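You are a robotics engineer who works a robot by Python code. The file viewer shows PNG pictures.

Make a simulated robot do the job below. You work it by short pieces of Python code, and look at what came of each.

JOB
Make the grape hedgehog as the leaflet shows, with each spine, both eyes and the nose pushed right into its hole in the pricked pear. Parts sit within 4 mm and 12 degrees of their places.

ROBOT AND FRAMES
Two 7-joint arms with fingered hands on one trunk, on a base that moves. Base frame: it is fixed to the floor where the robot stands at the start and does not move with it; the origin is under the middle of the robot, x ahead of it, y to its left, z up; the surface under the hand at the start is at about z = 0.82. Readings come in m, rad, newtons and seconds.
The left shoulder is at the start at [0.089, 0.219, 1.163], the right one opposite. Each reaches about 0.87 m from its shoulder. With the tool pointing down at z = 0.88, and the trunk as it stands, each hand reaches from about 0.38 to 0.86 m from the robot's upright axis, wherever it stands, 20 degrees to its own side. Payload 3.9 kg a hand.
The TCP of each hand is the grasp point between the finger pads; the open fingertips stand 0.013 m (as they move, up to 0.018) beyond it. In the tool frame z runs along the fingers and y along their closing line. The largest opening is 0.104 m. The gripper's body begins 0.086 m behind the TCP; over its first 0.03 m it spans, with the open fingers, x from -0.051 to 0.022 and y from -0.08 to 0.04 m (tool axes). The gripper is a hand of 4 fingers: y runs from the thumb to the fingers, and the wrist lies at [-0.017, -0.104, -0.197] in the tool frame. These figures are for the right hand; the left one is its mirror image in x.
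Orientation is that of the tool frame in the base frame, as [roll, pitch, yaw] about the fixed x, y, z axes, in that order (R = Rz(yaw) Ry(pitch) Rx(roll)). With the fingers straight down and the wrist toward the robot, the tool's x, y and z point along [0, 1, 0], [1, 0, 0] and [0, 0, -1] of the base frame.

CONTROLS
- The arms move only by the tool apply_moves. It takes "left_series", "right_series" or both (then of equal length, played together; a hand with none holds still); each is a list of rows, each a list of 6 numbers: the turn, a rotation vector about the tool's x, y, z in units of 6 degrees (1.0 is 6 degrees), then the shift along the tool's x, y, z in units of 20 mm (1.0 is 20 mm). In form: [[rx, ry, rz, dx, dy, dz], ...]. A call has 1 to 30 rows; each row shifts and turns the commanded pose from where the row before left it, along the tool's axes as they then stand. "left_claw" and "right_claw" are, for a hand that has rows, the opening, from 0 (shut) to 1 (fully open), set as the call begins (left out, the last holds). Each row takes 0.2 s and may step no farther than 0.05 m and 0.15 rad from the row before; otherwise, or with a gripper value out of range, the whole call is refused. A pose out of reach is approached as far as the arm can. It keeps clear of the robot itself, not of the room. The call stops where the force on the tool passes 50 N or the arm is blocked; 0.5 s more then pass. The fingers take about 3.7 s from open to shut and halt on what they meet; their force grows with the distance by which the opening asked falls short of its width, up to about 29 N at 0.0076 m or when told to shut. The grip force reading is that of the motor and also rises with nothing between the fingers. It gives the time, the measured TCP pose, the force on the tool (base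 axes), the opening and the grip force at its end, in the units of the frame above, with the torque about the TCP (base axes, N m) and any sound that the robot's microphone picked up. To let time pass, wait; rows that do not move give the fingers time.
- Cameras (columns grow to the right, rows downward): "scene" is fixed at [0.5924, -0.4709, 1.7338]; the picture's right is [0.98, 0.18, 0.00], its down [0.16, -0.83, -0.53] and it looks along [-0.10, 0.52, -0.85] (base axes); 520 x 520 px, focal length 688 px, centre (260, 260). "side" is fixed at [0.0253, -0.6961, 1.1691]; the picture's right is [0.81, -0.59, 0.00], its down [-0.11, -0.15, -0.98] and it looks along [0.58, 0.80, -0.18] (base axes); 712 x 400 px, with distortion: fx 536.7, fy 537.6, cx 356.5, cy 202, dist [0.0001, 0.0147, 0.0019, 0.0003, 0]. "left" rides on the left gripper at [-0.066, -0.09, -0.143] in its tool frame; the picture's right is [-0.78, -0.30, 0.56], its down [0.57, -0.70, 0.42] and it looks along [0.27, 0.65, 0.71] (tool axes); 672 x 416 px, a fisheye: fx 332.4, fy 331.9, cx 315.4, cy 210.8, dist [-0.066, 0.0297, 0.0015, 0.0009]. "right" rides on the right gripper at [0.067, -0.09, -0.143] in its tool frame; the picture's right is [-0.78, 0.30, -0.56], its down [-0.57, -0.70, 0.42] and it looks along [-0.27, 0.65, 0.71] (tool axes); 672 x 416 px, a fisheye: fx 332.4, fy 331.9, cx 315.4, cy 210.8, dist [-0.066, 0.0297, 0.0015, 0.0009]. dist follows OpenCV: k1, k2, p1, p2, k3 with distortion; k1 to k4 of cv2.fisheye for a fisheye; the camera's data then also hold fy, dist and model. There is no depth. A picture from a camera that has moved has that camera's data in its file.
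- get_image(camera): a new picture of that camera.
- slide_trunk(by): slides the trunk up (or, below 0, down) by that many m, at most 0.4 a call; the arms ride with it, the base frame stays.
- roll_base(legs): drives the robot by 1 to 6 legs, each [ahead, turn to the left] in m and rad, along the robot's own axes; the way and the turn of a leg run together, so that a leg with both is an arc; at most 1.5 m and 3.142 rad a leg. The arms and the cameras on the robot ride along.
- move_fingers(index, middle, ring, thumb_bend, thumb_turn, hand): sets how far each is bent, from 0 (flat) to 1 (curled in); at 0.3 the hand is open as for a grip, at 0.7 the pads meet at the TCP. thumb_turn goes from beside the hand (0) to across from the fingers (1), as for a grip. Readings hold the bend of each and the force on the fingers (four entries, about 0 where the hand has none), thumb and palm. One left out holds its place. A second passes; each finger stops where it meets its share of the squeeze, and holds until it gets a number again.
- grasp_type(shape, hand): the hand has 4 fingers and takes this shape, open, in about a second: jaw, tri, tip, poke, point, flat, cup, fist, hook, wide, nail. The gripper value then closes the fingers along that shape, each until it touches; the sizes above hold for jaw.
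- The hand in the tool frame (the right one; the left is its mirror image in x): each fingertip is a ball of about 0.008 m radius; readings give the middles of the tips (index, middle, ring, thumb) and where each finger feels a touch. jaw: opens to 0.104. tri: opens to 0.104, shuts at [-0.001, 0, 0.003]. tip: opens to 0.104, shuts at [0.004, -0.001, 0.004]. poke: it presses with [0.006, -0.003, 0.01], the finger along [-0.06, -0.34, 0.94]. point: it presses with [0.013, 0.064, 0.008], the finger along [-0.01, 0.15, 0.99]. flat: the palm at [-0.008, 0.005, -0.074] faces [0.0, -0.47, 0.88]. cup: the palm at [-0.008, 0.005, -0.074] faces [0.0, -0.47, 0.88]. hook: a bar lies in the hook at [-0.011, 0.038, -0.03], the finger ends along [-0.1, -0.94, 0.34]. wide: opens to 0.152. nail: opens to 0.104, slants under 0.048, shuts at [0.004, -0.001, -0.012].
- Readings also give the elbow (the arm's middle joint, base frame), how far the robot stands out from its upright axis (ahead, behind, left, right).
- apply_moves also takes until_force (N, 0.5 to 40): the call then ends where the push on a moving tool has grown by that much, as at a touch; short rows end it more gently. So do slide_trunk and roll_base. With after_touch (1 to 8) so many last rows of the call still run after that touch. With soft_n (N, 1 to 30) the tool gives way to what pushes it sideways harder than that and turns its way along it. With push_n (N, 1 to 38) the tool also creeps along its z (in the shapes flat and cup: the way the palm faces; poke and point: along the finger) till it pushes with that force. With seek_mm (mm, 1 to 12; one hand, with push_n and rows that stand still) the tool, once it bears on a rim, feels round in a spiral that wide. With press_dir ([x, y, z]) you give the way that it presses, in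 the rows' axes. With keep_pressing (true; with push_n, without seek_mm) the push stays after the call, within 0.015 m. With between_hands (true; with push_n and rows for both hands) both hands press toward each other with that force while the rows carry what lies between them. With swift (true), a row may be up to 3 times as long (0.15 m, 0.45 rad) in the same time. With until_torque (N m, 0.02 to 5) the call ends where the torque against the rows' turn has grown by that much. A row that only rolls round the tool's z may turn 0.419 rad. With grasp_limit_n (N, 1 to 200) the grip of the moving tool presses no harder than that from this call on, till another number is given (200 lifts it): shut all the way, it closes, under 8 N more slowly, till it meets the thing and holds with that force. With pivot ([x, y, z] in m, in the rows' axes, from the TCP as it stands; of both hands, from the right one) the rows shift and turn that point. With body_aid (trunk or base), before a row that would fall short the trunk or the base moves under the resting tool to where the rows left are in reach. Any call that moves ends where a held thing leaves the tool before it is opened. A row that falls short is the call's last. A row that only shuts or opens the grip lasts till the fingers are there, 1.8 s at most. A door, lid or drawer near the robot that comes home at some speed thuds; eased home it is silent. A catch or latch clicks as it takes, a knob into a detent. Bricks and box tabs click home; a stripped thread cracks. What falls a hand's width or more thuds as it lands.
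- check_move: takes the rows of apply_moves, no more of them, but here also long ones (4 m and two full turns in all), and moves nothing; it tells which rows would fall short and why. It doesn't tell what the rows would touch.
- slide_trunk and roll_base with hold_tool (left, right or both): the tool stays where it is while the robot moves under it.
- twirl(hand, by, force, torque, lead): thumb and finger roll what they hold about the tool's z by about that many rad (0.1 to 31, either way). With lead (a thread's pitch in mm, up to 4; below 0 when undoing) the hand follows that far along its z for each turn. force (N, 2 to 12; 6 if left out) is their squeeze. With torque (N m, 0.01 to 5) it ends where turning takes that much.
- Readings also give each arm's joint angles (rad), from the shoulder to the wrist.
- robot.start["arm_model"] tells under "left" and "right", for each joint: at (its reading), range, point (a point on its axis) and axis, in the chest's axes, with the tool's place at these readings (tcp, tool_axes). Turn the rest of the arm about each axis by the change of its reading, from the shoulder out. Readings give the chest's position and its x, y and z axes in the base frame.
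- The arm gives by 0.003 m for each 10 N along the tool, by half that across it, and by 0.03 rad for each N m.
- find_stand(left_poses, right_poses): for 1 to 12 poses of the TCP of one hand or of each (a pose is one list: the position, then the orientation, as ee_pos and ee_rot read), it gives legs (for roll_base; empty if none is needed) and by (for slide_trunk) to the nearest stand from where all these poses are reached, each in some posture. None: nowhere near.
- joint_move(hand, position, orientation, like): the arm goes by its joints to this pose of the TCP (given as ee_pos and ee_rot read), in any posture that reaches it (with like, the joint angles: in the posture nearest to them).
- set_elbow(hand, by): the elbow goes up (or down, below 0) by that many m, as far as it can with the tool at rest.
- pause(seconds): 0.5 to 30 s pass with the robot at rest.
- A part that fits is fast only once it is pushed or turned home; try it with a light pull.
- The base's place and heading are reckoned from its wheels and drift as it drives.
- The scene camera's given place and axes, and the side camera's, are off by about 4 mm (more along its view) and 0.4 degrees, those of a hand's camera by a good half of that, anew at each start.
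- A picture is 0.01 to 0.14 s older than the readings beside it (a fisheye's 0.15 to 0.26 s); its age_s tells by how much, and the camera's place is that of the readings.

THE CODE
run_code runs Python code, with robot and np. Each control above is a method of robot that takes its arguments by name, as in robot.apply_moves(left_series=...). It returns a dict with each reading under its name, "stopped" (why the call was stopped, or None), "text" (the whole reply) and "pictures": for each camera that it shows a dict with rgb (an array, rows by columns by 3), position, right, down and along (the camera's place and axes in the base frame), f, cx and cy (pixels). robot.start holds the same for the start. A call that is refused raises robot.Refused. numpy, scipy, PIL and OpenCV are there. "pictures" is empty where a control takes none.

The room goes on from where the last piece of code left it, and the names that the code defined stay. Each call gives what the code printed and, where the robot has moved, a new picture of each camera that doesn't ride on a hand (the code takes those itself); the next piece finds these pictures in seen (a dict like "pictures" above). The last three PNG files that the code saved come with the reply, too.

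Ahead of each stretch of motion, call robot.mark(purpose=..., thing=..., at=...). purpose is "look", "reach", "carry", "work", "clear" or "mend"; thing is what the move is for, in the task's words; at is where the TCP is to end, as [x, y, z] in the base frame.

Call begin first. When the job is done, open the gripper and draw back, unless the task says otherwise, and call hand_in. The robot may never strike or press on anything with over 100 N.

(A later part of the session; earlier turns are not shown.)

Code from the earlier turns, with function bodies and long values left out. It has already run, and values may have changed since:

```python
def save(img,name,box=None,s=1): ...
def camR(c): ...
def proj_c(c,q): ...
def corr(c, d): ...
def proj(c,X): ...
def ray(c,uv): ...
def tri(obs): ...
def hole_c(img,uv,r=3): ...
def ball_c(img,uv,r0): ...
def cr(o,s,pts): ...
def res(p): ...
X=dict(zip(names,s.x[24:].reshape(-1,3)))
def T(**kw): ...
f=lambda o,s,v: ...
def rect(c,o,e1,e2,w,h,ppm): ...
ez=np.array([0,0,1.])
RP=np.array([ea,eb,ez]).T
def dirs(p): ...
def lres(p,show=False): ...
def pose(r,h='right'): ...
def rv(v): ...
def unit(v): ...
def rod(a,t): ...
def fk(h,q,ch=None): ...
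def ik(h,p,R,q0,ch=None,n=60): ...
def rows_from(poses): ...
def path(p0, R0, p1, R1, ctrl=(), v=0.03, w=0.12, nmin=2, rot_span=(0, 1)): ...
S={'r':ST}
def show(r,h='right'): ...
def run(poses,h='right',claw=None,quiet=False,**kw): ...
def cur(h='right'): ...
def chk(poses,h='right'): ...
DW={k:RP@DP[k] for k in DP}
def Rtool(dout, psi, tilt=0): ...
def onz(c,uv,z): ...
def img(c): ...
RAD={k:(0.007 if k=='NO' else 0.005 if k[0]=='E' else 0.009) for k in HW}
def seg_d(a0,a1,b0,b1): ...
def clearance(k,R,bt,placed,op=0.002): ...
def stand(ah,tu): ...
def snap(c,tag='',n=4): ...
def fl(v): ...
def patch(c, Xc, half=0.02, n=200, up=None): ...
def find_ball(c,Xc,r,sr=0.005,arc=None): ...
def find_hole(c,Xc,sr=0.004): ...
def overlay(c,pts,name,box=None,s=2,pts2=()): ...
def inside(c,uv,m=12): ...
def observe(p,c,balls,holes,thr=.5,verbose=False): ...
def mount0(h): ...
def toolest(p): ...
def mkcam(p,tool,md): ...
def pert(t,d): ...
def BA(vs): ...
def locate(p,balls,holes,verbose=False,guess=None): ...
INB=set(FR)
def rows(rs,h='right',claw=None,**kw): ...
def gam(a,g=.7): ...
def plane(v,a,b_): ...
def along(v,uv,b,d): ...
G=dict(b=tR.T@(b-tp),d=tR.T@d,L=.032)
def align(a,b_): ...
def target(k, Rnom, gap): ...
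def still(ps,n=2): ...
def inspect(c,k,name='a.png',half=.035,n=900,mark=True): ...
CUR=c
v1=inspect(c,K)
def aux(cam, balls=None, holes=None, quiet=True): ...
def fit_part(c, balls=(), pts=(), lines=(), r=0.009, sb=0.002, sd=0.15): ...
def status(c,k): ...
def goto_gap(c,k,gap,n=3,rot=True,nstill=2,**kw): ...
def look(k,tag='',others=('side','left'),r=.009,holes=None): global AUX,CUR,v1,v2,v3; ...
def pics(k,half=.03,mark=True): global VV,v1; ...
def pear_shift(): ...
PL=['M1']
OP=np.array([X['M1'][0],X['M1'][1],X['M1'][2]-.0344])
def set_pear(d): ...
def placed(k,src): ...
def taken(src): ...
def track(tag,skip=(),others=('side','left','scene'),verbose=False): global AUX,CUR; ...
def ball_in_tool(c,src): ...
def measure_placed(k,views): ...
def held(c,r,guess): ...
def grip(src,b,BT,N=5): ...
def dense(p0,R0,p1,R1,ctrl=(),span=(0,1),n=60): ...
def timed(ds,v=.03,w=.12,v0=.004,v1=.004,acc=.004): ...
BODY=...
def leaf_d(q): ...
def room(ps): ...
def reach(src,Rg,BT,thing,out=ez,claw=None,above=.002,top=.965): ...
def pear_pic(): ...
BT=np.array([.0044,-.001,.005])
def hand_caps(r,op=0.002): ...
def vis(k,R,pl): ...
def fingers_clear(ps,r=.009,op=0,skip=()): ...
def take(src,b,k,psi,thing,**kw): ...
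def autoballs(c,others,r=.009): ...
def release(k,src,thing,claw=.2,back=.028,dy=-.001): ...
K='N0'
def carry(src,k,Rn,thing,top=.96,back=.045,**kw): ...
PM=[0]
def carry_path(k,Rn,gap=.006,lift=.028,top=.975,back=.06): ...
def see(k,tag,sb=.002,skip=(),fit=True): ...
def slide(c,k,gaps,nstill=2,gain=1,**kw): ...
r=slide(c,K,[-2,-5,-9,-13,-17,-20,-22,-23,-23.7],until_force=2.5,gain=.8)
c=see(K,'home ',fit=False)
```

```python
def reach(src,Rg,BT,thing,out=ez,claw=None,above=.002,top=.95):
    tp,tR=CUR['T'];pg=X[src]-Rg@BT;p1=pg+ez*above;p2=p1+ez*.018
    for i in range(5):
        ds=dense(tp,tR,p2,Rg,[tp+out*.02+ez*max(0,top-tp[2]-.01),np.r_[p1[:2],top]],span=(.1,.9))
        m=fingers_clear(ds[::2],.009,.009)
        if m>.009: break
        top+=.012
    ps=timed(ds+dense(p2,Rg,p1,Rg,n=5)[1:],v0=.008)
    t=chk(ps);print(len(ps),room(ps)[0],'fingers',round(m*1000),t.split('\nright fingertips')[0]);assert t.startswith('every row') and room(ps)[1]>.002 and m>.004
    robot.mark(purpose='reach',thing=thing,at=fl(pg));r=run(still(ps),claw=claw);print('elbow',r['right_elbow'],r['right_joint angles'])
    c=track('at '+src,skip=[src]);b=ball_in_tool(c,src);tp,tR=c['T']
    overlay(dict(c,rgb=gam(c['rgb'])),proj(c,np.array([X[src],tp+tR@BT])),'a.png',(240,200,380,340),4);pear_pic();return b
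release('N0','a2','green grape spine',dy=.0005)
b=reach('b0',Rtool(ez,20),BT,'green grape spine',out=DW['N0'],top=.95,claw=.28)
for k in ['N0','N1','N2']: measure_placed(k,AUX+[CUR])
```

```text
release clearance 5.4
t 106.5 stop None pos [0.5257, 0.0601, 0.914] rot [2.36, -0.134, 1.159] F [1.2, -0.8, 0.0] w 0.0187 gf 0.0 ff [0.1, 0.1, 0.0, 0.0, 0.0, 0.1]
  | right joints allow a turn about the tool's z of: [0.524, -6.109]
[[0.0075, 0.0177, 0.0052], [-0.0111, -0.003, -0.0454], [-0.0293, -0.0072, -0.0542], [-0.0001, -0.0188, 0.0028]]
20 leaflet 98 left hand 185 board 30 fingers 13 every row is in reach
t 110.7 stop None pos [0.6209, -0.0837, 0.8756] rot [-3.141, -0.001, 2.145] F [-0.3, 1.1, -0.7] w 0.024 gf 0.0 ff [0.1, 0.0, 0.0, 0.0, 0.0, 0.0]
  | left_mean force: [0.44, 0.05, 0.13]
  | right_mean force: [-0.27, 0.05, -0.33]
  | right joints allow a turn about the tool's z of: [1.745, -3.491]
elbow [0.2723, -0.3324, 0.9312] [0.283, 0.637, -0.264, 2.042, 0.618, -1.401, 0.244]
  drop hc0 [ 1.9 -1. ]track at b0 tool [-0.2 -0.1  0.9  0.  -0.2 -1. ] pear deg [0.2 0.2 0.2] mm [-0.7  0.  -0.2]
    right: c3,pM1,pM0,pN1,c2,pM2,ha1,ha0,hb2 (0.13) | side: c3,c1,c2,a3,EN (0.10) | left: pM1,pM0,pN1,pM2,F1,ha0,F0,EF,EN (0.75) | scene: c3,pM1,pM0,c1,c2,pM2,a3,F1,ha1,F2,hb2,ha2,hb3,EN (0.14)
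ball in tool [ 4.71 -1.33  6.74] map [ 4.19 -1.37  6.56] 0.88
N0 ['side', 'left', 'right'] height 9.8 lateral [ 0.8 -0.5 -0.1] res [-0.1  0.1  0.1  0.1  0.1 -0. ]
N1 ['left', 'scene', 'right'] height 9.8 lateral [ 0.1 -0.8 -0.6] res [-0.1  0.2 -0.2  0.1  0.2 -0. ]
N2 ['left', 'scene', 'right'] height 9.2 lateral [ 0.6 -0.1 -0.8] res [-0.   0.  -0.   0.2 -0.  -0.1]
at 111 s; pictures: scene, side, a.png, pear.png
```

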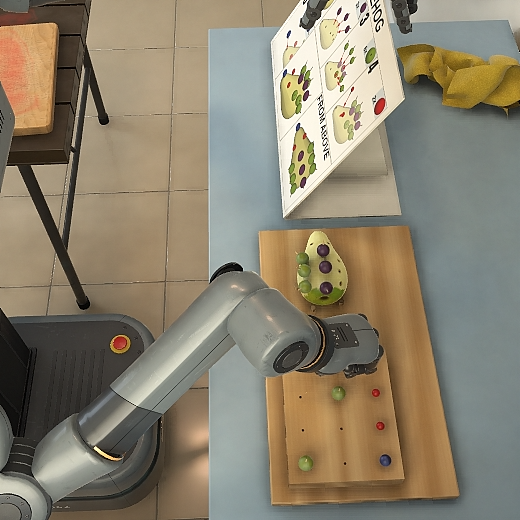

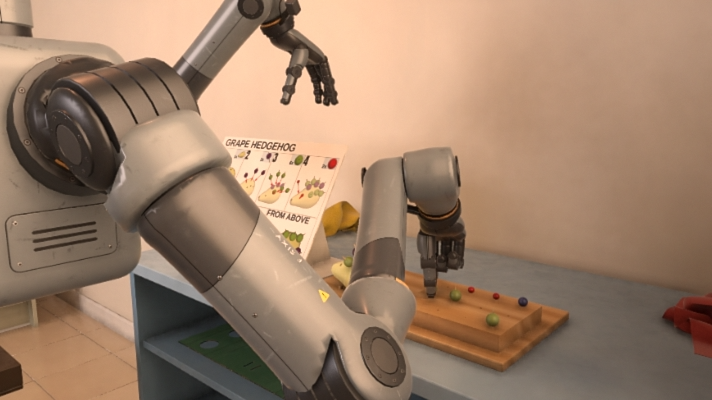

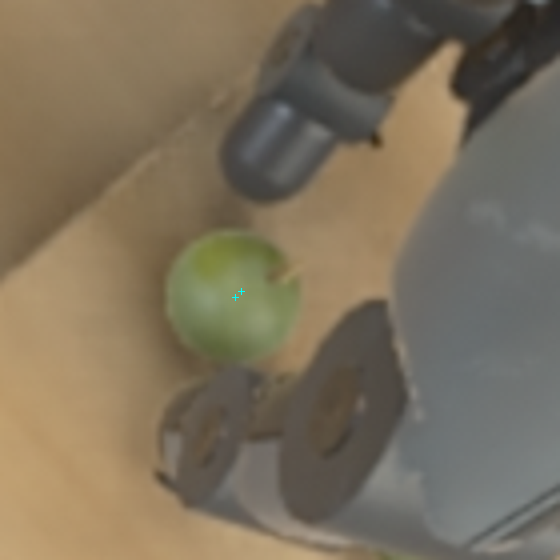

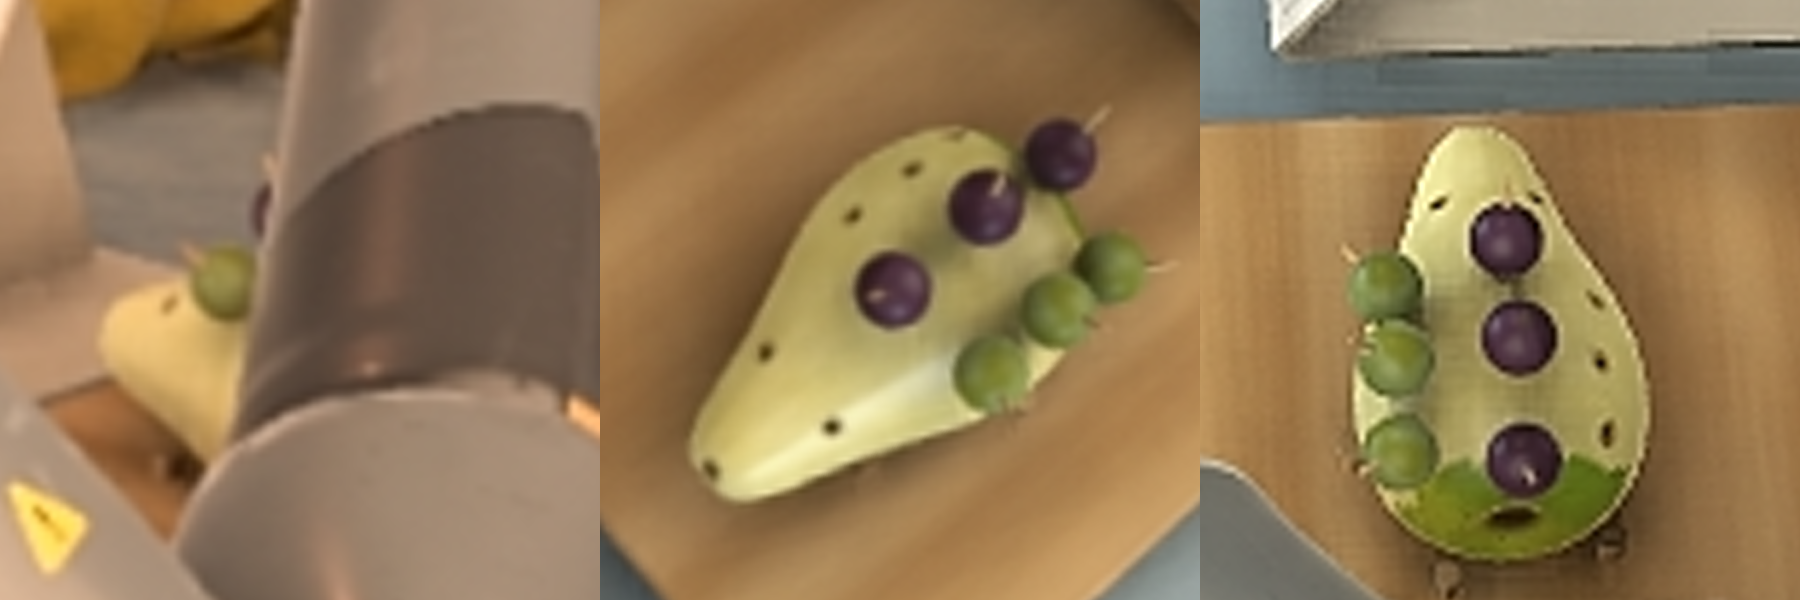

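```python
K='F1'
G.update(b=BT.copy(),d=np.array([0,0,1.]))
print([(psi,round(1000*fingers_clear([target(K,Rtool(DW[K],psi),-.023)],.009,.004),1)) for psi in(25,30,35,40,45,50,60)])
c=take('b0',b,K,35,'green grape spine',top=.955,back=.045)
```

```text
[(25, np.float64(1.4)), (30, np.float64(3.1)), (35, np.float64(4.6)), (40, np.float64(4.0)), (45, np.float64(3.7)), (50, np.float64(3.7)), (60, np.float64(5.0))]
t 112.2 stop None pos [0.619, -0.0849, 0.8735] rot [-3.141, -0.001, 2.145] F [-0.4, -0.2, 0.5] w 0.01 gf 5.6 ff [5.9, 0.1, 0.0, 0.0, 6.0, 0.0]
  | left_mean force: [0.24, 0.22, -0.02]
  | right_mean force: [-0.21, -0.14, 0.05]
  | right_touch: [[0.0052, 0.0086, 0.0054], -, -, [-0.0002, -0.0109, 0.0041]]
  | right joints allow a turn about the tool's z of: [1.745, -3.491]
track grip b0 tool [ 0.4 -0.4  1.2  0.6  0.4 -0.7] pear deg [0.3 0.2 0.3] mm [-0.9 -0.2 -0.1]
    right: pN2,c3,pM1,pM0,pN1,c2,pM2,pN0,ha1,ha0,hb2 (0.09)
held px [301.8708 272.2799] b [ 3.54 -0.52  4.35] 0.88 tips [[0.0073, 0.0129, 0.0051], [-0.001, -0.016, 0.0034]]
16 leaflet 125 left hand 167 board 28 pick to others 19 every row is in reach
fingers clear 24.4
t 115.7 stop None pos [0.633, 0.0497, 0.9211] rot [-2.623, -0.438, 2.249] F [0.1, -1.0, 0.7] w 0.0106 gf 4.8 ff [6.0, 0.0, 0.0, 0.0, 6.0, 0.1]
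  | left_mean force: [0.05, 0.15, 0.13]
  | right_mean force: [-0.18, 0.36, -0.11]
  | right_touch: [[0.0064, 0.0078, 0.0045], -, -, [0.0009, -0.0102, 0.0043]]
  | right joints allow a turn about the tool's z of: [1.745, -0.698]
elbow [0.4066, -0.1926, 1.0244] [0.96, 0.375, -0.347, 1.213, 1.131, -1.803, 0.199]
track pre F1 tool [ 0.6 -0.   1.8  0.9  0.2 -0.7] pear deg [ 0.6 -0.1  0.1] mm [-0.6  0.  -0.4]
    right: pN2,pM0,pN1,pM2,pM1,pN0,F0,EF,hc0 (0.21) | side: c3,c1,c2,a3 (0.10) | left: pM0,c1,c2,pM1,F0,EF,hb0,EN,hc0,ha0 (0.73) | scene: c3,c1,c2,pM2,a3,ha1,F2,hb0,ha2,hb3,hc0,hb2,ha0 (0.16)
[[0.0073, 0.0129, 0.0051], [-0.001, -0.016, 0.0034]]
ball: right [301.5 271.7] 9.21 0.78; left [0.1 0. ] 0.59; 
part b [ 4.0316 -0.6398  3.9348] d [0. 0. 1.] res [ 0.2 -0.2 -0.  -0.7  0.4 -0.3]
gap 6.9 tip off (tool) [0.1686 0.0381 0.0011] ball height 38.9 off [-0.0648  0.1697 -0.0012] angle 0.5
at 116 s; pictures: scene, side, a.png, sl.png
```

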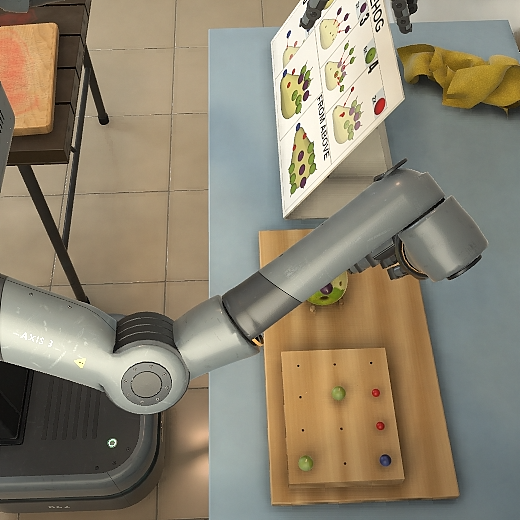

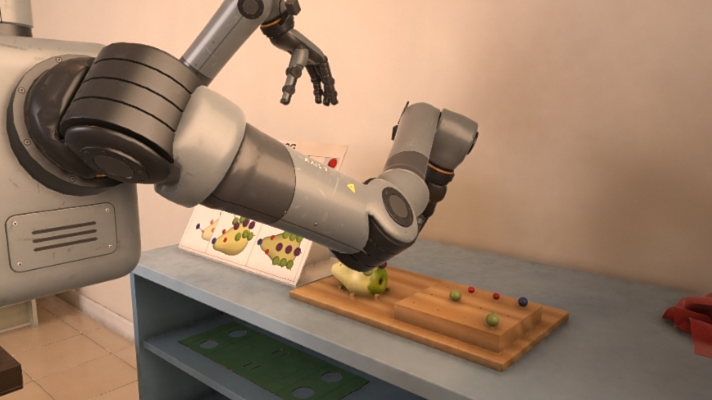

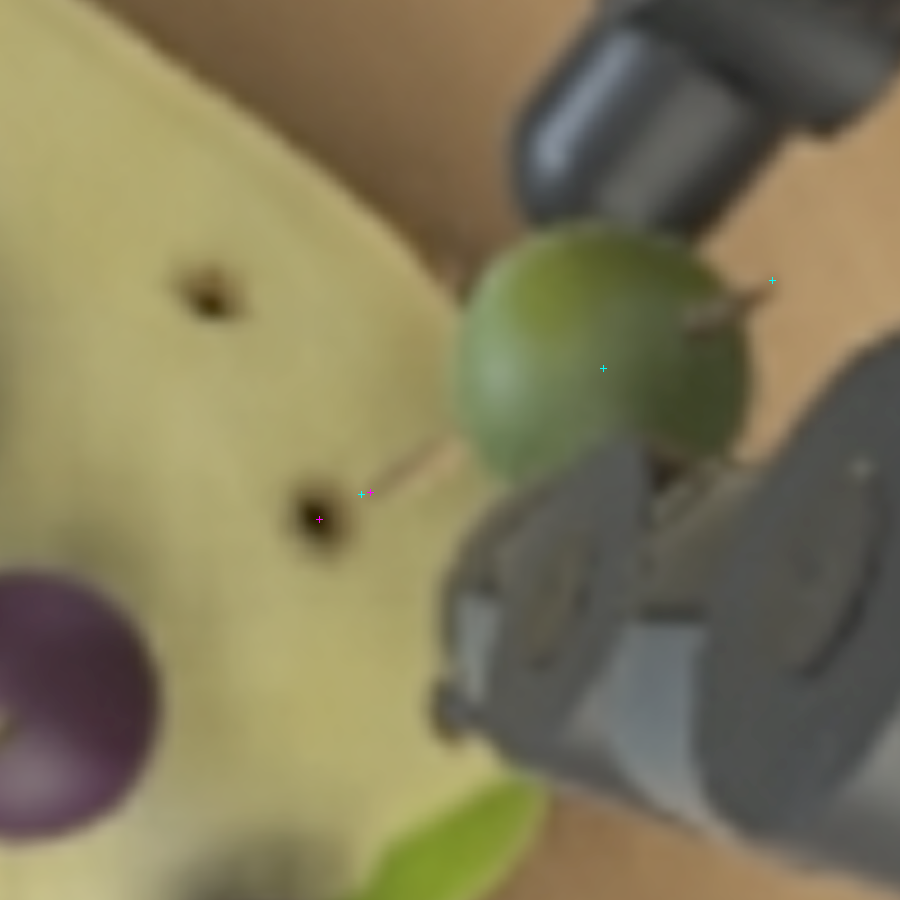

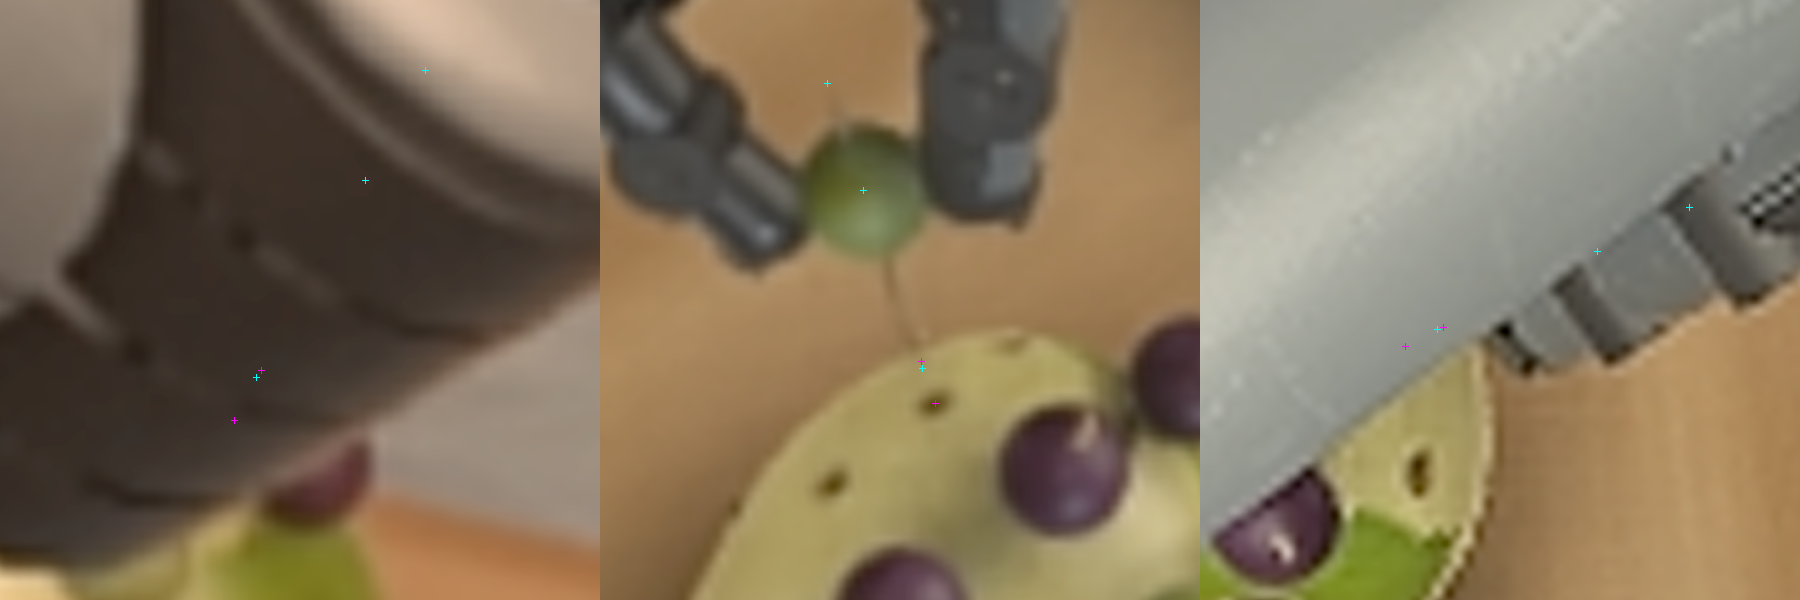

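```python
fit_part(c,autoballs(c,AUX),[],[(v1,(390,490),.3),(v1,(440,456),.3),(v1,(730,305),.5),(VV[1],(318,335),.5),(VV[1],(293,275),.5)],sb=.001,sd=.04);status(c,K)
robot.mark(purpose='work',thing='green grape spine',at=fl(target(K,c['T'][1],-.0225)[0]))
r=goto_gap(c,K,0,n=3,rot=False);c=see(K,'mouth ',fit=False)
```

```text
ball: right [301.5 271.7] 9.19 0.78; left [0.2 0. ] 0.61; 
part b [ 4.0453 -0.7117  3.8521] d [-0.0052 -0.0234  0.9997] res [ 0.4 -0.2 -0.  -0.4  0.5 -0.2 -0.6  0.7 -0.7 -0.6  0.2]
gap 7.0 tip off (tool) [ 0.015  -0.782   0.0033] ball height 39.0 off [-0.0518  0.0982 -0.0008] angle 1.6
t 116.8 stop None pos [0.6302, 0.0482, 0.9148] rot [-2.623, -0.438, 2.249] F [1.1, 0.3, -0.3] w 0.0106 gf 4.9 ff [6.0, 0.1, 0.0, 0.0, 6.0, 0.1]
  | left_mean force: [0.18, -0.04, -0.28]
  | right_mean force: [-0.41, 0.25, -0.28]
  | right_touch: [[0.0067, 0.0084, 0.0051], -, -, [0.0014, -0.0101, 0.0038]]
  | right joints allow a turn about the tool's z of: [1.745, -0.698]
track mouth F1 tool [ 0.5 -0.1  1.8  0.8  0.8 -0.3] pear deg [ 0.6 -0.2  0.2] mm [-0.5 -0.1 -0.2]
    right: pN2,pM0,pN1,pM2,pM1,pN0,F0,EF,hc0 (0.22) | side: b1,c3,c1,c2,a3,EN (0.12) | left: pM0,c1,pN1,c2,pM2,pM1,F0,EF,hb0,EN,hc0,ha0 (0.64) | scene: c3,c1,c2,a3,ha1,F2,hb0,ha2,hb3,hc0,hb2,ha0 (0.16)
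[[0.0073, 0.0129, 0.0051], [-0.001, -0.016, 0.0034]]
ball: right [301.5 271.7] 9.16 0.76; left [0.1 0.1] 0.59; 
gap 0.3 tip off (tool) [-0.8092  0.5537 -0.0077] ball height 32.3 off [-0.8995  1.3716 -0.0102] angle 1.5
at 117 s; pictures: scene, side, a.png, sl.png
```

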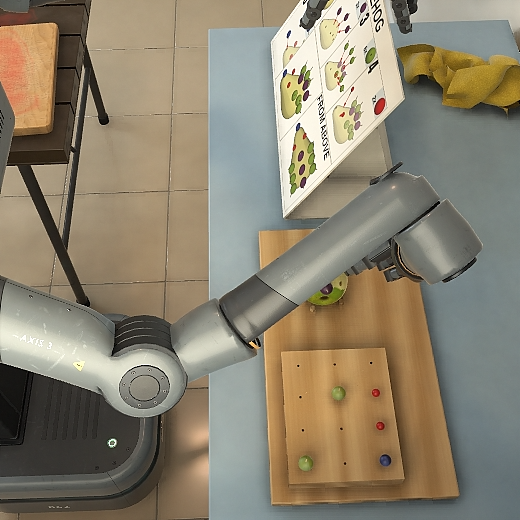

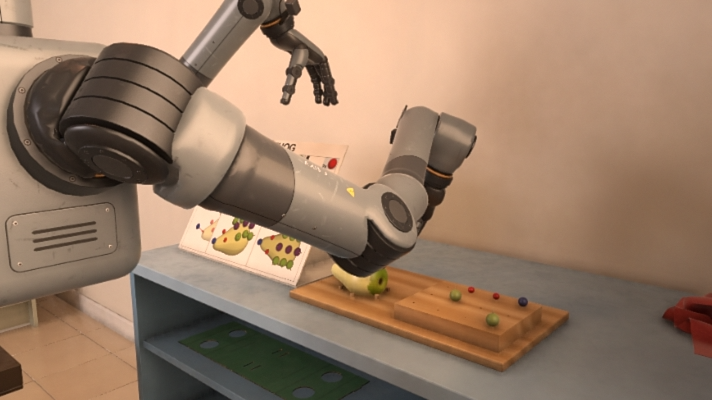

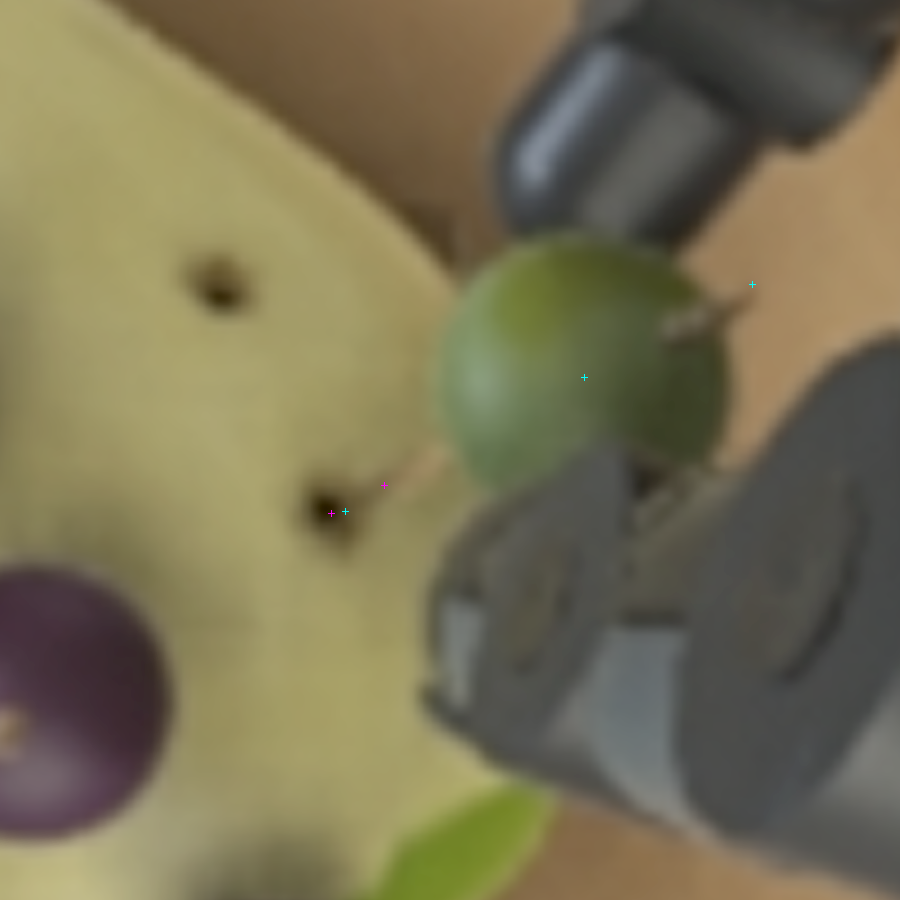

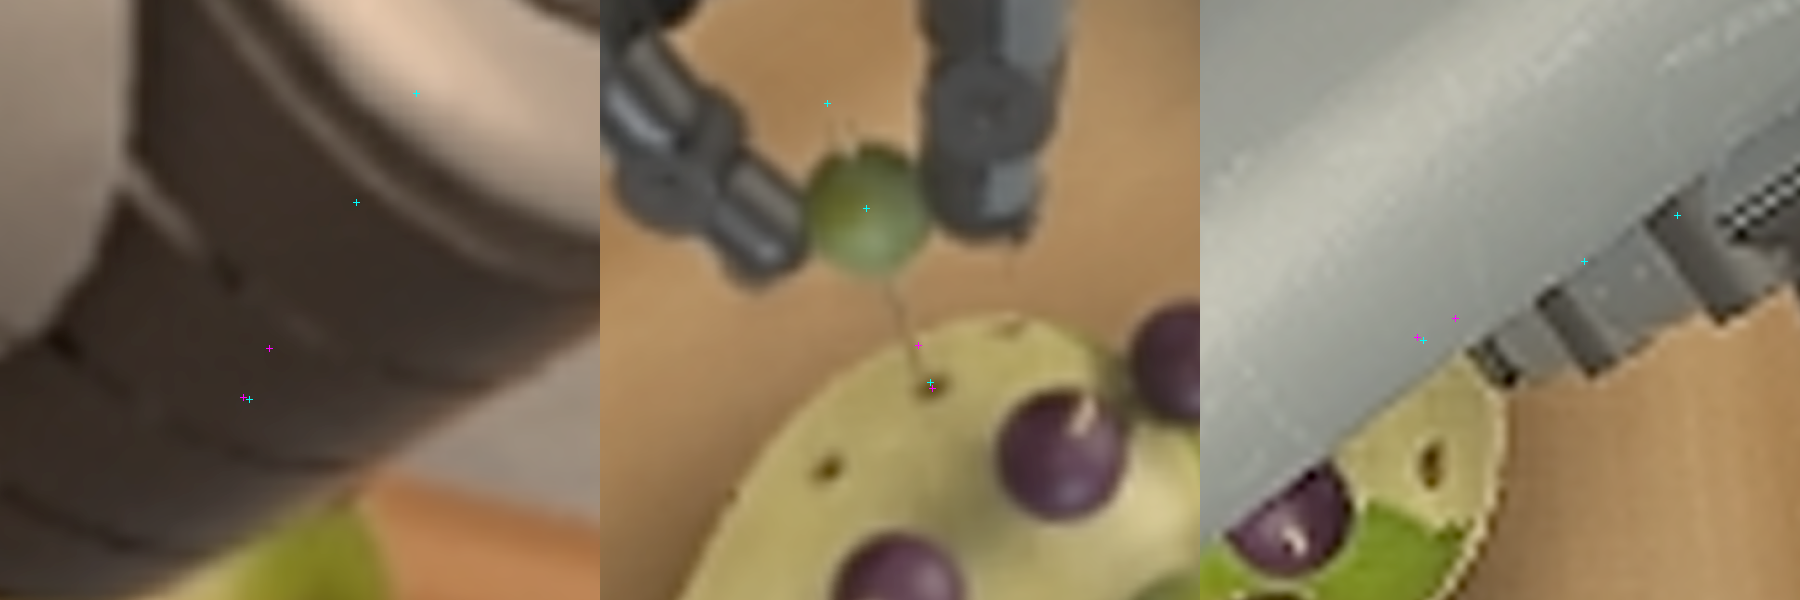

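```python
r=slide(c,K,[-.5,-2,-5,-9,-13,-17,-20,-22,-23,-23.7],until_force=2.5)
c=see(K,'home ',sb=.001)
```

```text
t 119.4 stop None pos [0.6151, 0.0473, 0.8961] rot [-2.623, -0.438, 2.249] F [0.4, 0.9, 1.0] w 0.0107 gf 4.9 ff [6.2, 0.1, 0.0, 0.0, 6.4, 0.0]
  | left_mean force: [0.2, -0.19, -0.11]
  | right_mean force: [1.21, 0.31, 1.12]
  | right_touch: [[0.006, 0.0082, 0.0037], -, -, [0.0007, -0.0099, 0.0044]]
  | right joints allow a turn about the tool's z of: [1.92, -0.873]
  drop F2 [0.1 2.1]  drop EN [-1.2 -0.2]track home F1 tool [ 0.7 -0.9  1.4  0.5  0.6 -0.2] pear deg [ 0.8 -0.2 -0.4] mm [-0.3 -0.8 -0.7]
    right: pN2,pM0,pN1,pM2,pM1,pN0,EF,hc0 (0.22) | side: b1,c3,c1,c2 (0.06) | left: pM0,c1,pN1,pM2,pM1,pN0,EF,hb0,EN,hc0,ha0 (0.70) | scene: c3,c1,c2,pM2,a3,ha1,F2,hb0,ha2,hb3,hc0,hb2,ha0 (0.16)
[[0.0073, 0.0129, 0.0051], [-0.001, -0.016, 0.0034]]
ball: right [301.2 272.3] 9.42 0.76; 
part b [ 4.0421 -0.9937  4.0191] d [-0.0052 -0.0234  0.9997] res [-0.  0.  0.]
gap -23.1 tip off (tool) [ 0.2047 -0.7267  0.0083] ball height 8.9 off [ 0.1872  0.3334 -0.0022] angle 1.9
at 120 s; pictures: scene, side, a.png, sl.png
```

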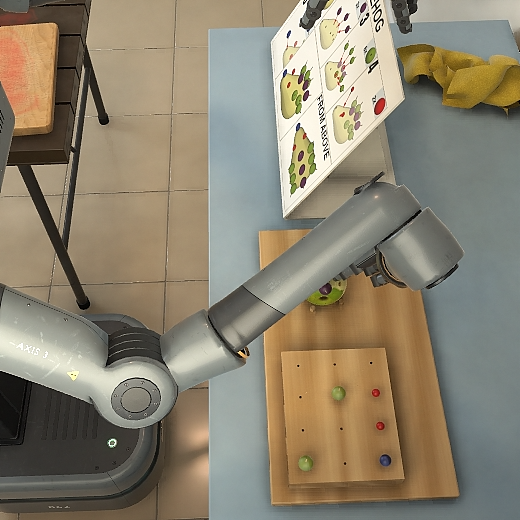

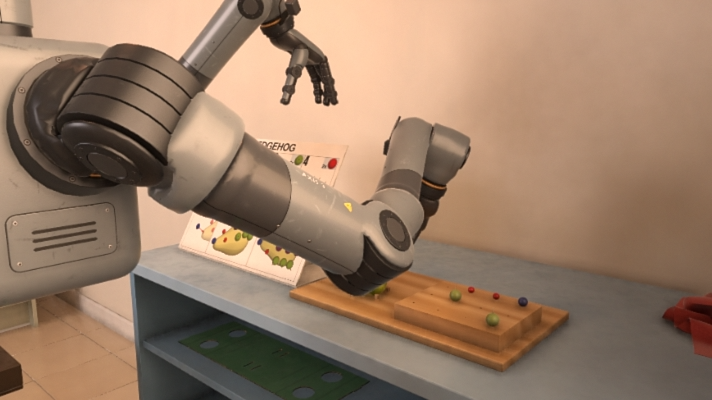

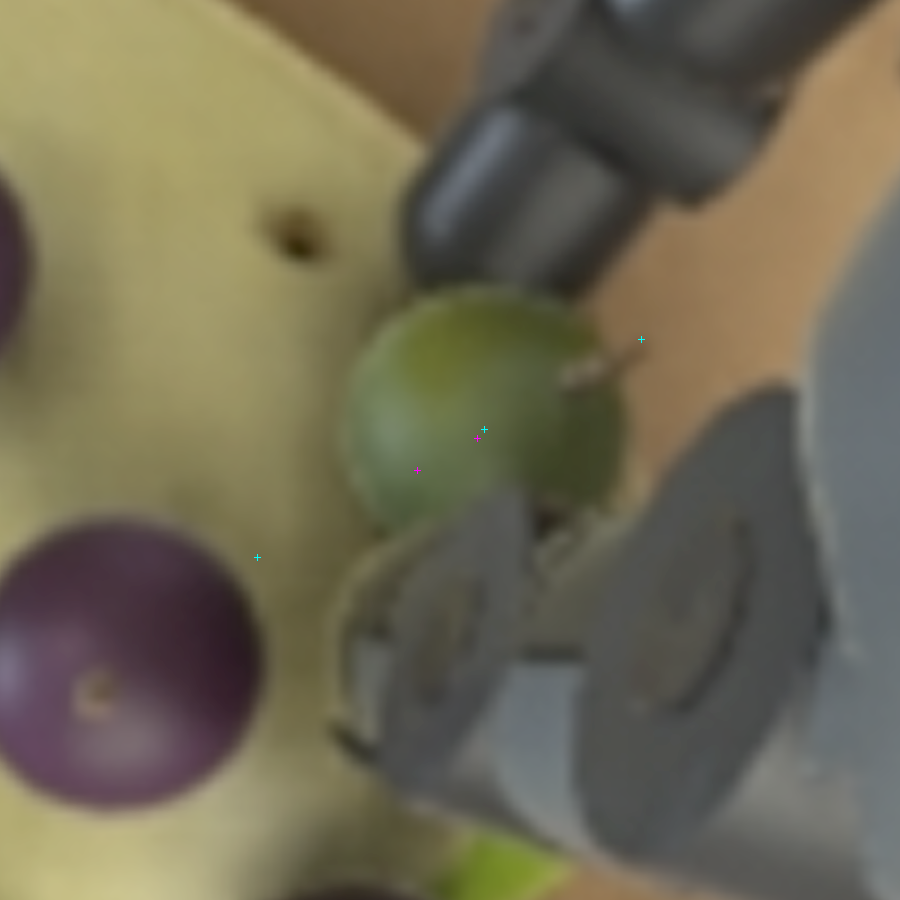

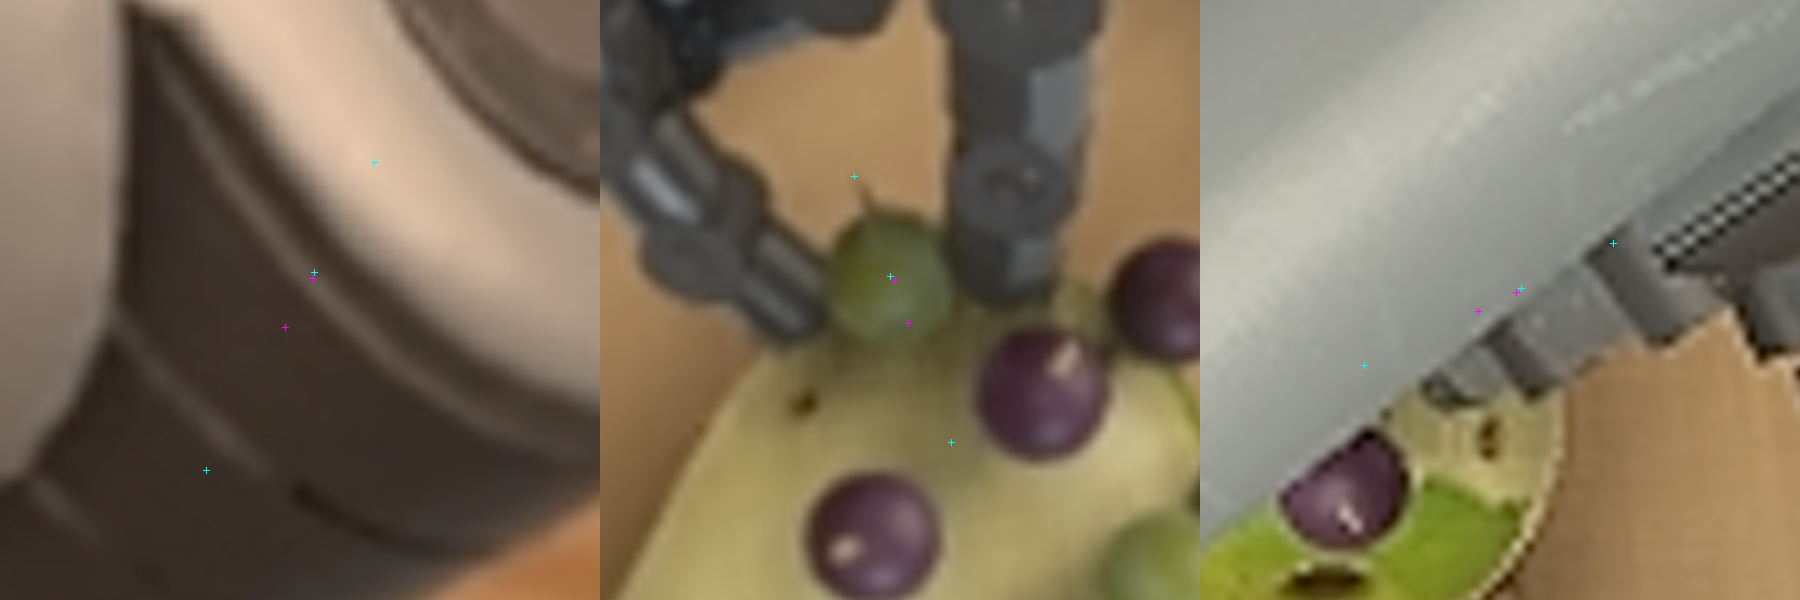

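```python
def room(ps):
    lp,lR=cur('left');LH_=[(lp+lR@np.array(t),.012) for t in S['r']['left_fingertips']]+[(lp+lR@(np.array(c)*[-1,1,1]),r) for c,r in BODY[-4:]]
    a=b=z=bl=1
    for p,R in ps:
        for i,(c,r) in enumerate(BODY):
            q=p+R@np.array(c);a=min(a,leaf_d(q)-r);b=min(b,min(np.linalg.norm(q-l)-r-rl for l,rl in LH_));z=min(z,q[2]-r-.831)
            if i>1:
                e=RP.T@(q-OP);bl=min(bl,np.linalg.norm(e-np.clip(e,[.105,-.067,-1],[.287,.079,.859-OP[2]]))-r)
    return f'leaflet {a*1000:.0f} left hand {b*1000:.0f} board {z*1000:.0f} block {bl*1000:.0f}',min(a,b,z,bl)
release('F1','b0','green grape spine',dy=0)
b=reach('b1',Rtool(ez,-15),BT,'green grape spine',out=DW['F1'],top=.94,claw=.28)
measure_placed('F1',AUX+[CUR])
K='F2';G.update(b=BT.copy(),d=np.array([0,0,1.]))
for psi in(-30,-25,-20,-15,-10): 
    t=[target(K,Rtool(DW[K],psi),g) for g in(.006,-.023)];print(psi,round(1000*fingers_clear(t,.009,.004),1),room(t)[0])
```

```text
release clearance 3.8
t 121.8 stop None pos [0.6311, 0.0474, 0.9181] rot [-2.623, -0.438, 2.249] F [-0.4, 0.0, 1.0] w 0.0238 gf 0.0 ff [0.0, 0.1, 0.0, 0.1, 0.0, 0.0]
  | right joints allow a turn about the tool's z of: [1.745, -0.698]
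[[0.0079, 0.0165, 0.0039], [-0.0116, -0.0043, -0.0464], [-0.0296, -0.0065, -0.0544], [-0.0007, -0.019, 0.0025]]
18 leaflet 125 left hand 169 board 30 block 19 fingers 16 every row is in reach
t 125.6 stop None pos [0.6278, -0.1304, 0.8762] rot [-3.14, 0.006, 1.528] F [-1.2, -0.7, 0.5] w 0.031 gf 0.0 ff [0.0, 0.1, 0.0, 0.0, 0.0, 0.0]
  | left_mean force: [-0.3, -0.13, 0.4]
  | right_mean force: [0.36, -0.04, 0.1]
  | right joints allow a turn about the tool's z of: [1.396, -4.014]
elbow [0.275, -0.3436, 0.935] [0.276, 0.681, -0.349, 2.054, 0.288, -1.553, 0.857]
track at b1 tool [-0.5 -0.   0.1  0.3  0.8 -0.4] pear deg [ 0.9  0.1 -0.6] mm [-0.6 -0.6 -0.3]
    right: c1,pM2,a3,ha1,ha0,hb0,ha2,hc0 (0.11) | side: c3,c1,c2,EN (0.08) | left: pM0,c1,pN1,pM2,pM1,pN0,ha0,F0,EF,hb0,hc0,EN (0.79) | scene: pN2,c3,pM0,c2,pM2,a3,pM1,ha1,F2,hb2,ha2,hb3,EN (0.17)
ball in tool [ 3.69 -0.5   7.46] map [ 4.01 -0.33  7.49] 0.63
F1 ['left', 'right'] height 9.2 lateral [ 0.1  1.2 -0.9] res [ 0.   0.2  0.1 -0. ]
-30 3.8 leaflet 141 left hand 190 board 28 block 18
-25 3.9 leaflet 143 left hand 190 board 28 block 17
-20 4.5 leaflet 146 left hand 191 board 29 block 16
-15 3.8 leaflet 150 left hand 193 board 28 block 16
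-10 2.5 leaflet 155 left hand 197 board 27 block 17
at 126 s; pictures: scene, side, a.png, pear.png
```

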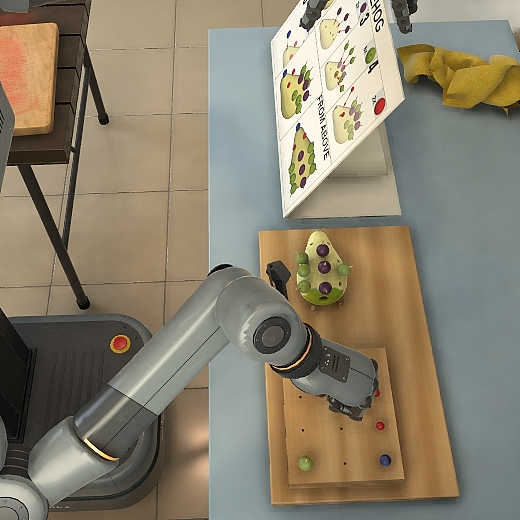

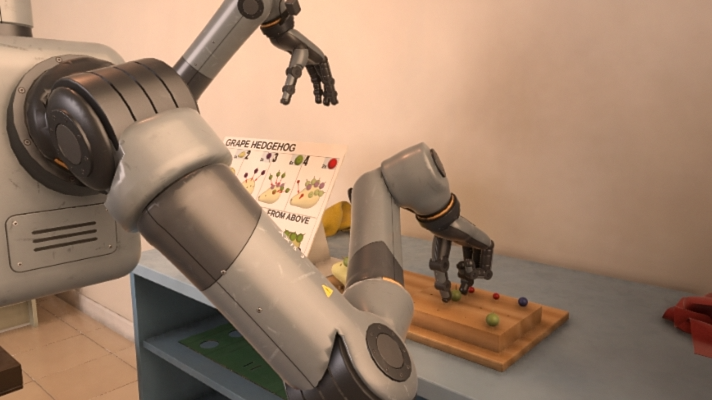

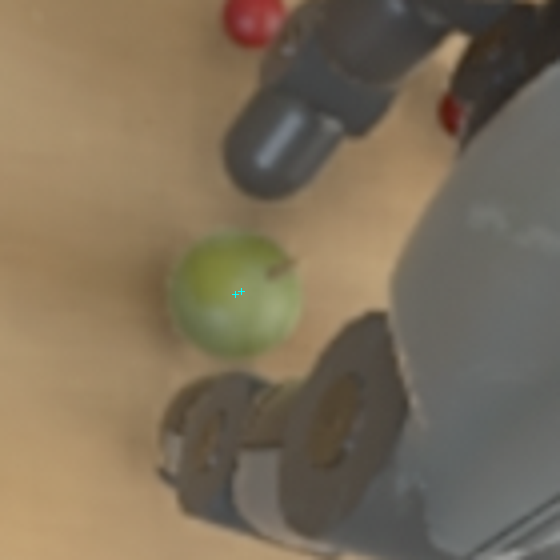

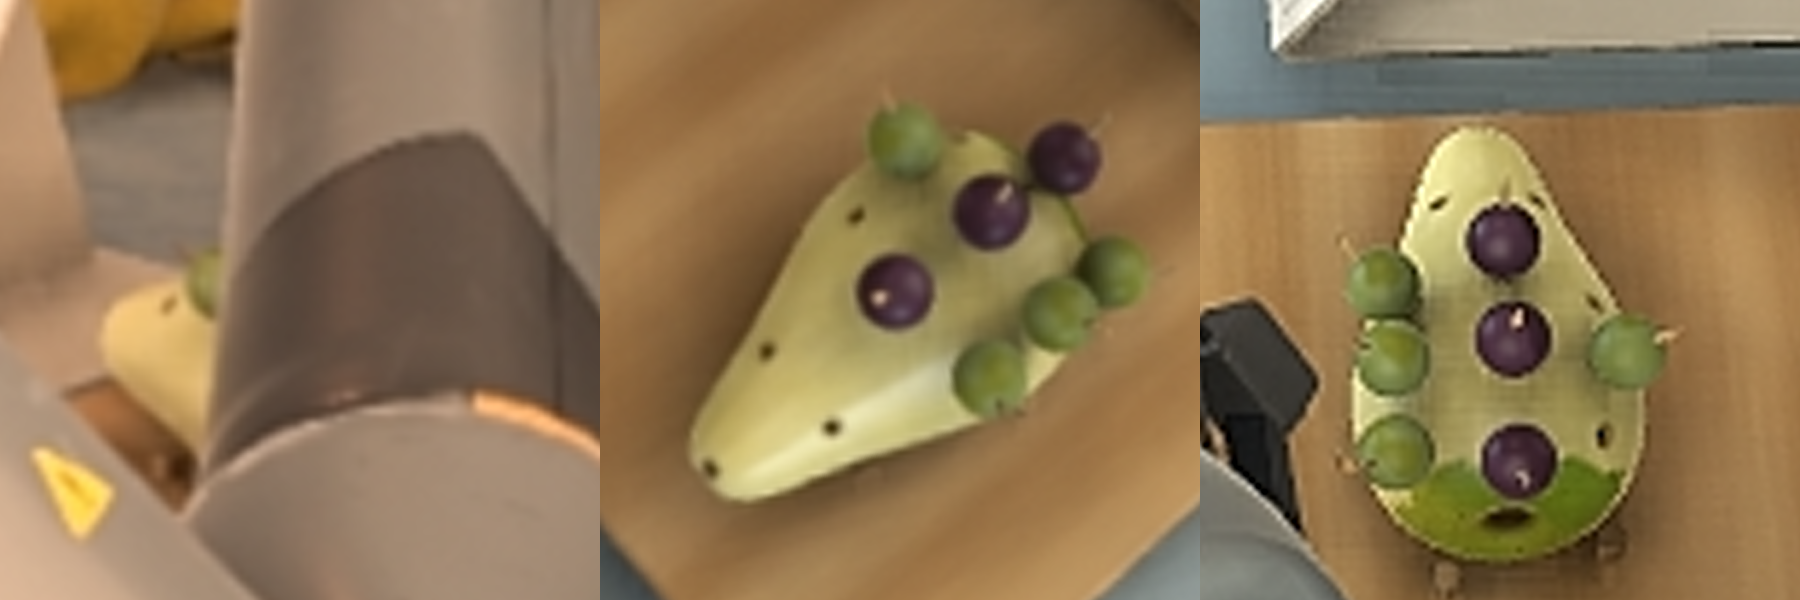

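```python
c=take('b1',b,K,-20,'green grape spine',top=.94,back=.04)
```

```text
t 127.1 stop None pos [0.628, -0.1299, 0.8738] rot [-3.14, 0.006, 1.528] F [0.6, 0.1, -0.5] w 0.0182 gf 5.0 ff [4.3, 0.0, 0.0, 0.0, 3.9, 0.0]
  | left_mean force: [0.13, -0.14, 0.15]
  | right_mean force: [0.12, -0.06, 0.19]
  | right_touch: [[0.0068, 0.0087, 0.0034], -, -, [0.0023, -0.0106, 0.0032]]
  | right joints allow a turn about the tool's z of: [1.396, -4.014]
track grip b1 tool [-0.  -0.5  0.3 -0.2  0.5 -0.5] pear deg [ 0.8  0.2 -0.6] mm [-0.4 -0.5 -0.3]
    right: pF1,c1,pM2,a3,ha1,ha0,hb0,ha2,hc0 (0.09)
held px [298.6296 271.    ] b [ 5.34 -0.53  5.09] 0.8 tips [[0.0078, 0.0139, 0.0035], [0.0001, -0.015, 0.0023]]
19 leaflet 164 left hand 202 board 29 block 18 pick to others 12 every row is in reach
fingers clear 26.0
t 131.8 stop None pos [0.6376, 0.0105, 0.9049] rot [-2.172, -0.103, 1.123] F [-0.1, 0.5, 0.0] w 0.0154 gf 4.8 ff [4.3, 0.1, 0.1, 0.0, 4.3, 0.0]
  | left_mean force: [0.1, -0.26, -0.03]
  | right_mean force: [-0.31, -0.01, 0.27]
  | right_touch: [[0.0071, 0.0079, 0.0046], -, -, [0.0036, -0.0104, 0.0035]]
  | right joints allow a turn about the tool's z of: [0.698, -1.745]
elbow [0.4146, -0.2412, 1.0519] [0.984, 0.597, -0.593, 1.232, 1.339, -1.831, 1.286]
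  drop pM1 [-0.2 -1.2]  drop pN0 [1.  0.4]  drop hb3 [-2.5  2.3]track pre F2 tool [ 1.7 -0.8  1.9  0.6 -0.4 -0. ] pear deg [ 0.4 -0.2 -0.8] mm [-0.4 -0.9  0. ]
    right: pN2,pF1,pM0,pN1,pM2,ha1,F0,EF,ha0 (0.27) | side: pN2,c3,pM0,c1,c2,a3,pM1,pN0,EN (0.16) | left: pM0,c1,pN1,c2,pM2,pM1,pN0,F0,hb1,EF,hb0,EN,hc0,ha0 (0.71) | scene: c3,pM0,c1,c2,a3,ha1,hb1,hb0,EN,ha2,hb3,hc0,hb2,ha0 (0.15)
[[0.0078, 0.0139, 0.0035], [0.0007, -0.0156, 0.0031]]
ball: right [297.6 271.4] 9.45 0.71; left [ 0.2 -0.3] 0.54; 
part b [ 5.8697 -1.2502  4.861 ] d [0. 0. 1.] res [ 0.3 -0.1 -0.2 -1.4  0.1 -0.5]
gap 6.3 tip off (tool) [ 0.2584 -0.8044 -0.0035] ball height 38.3 off [ 0.0846 -1.     -0.0057] angle 0.5
at 132 s; pictures: scene, side, a.png, sl.png
```

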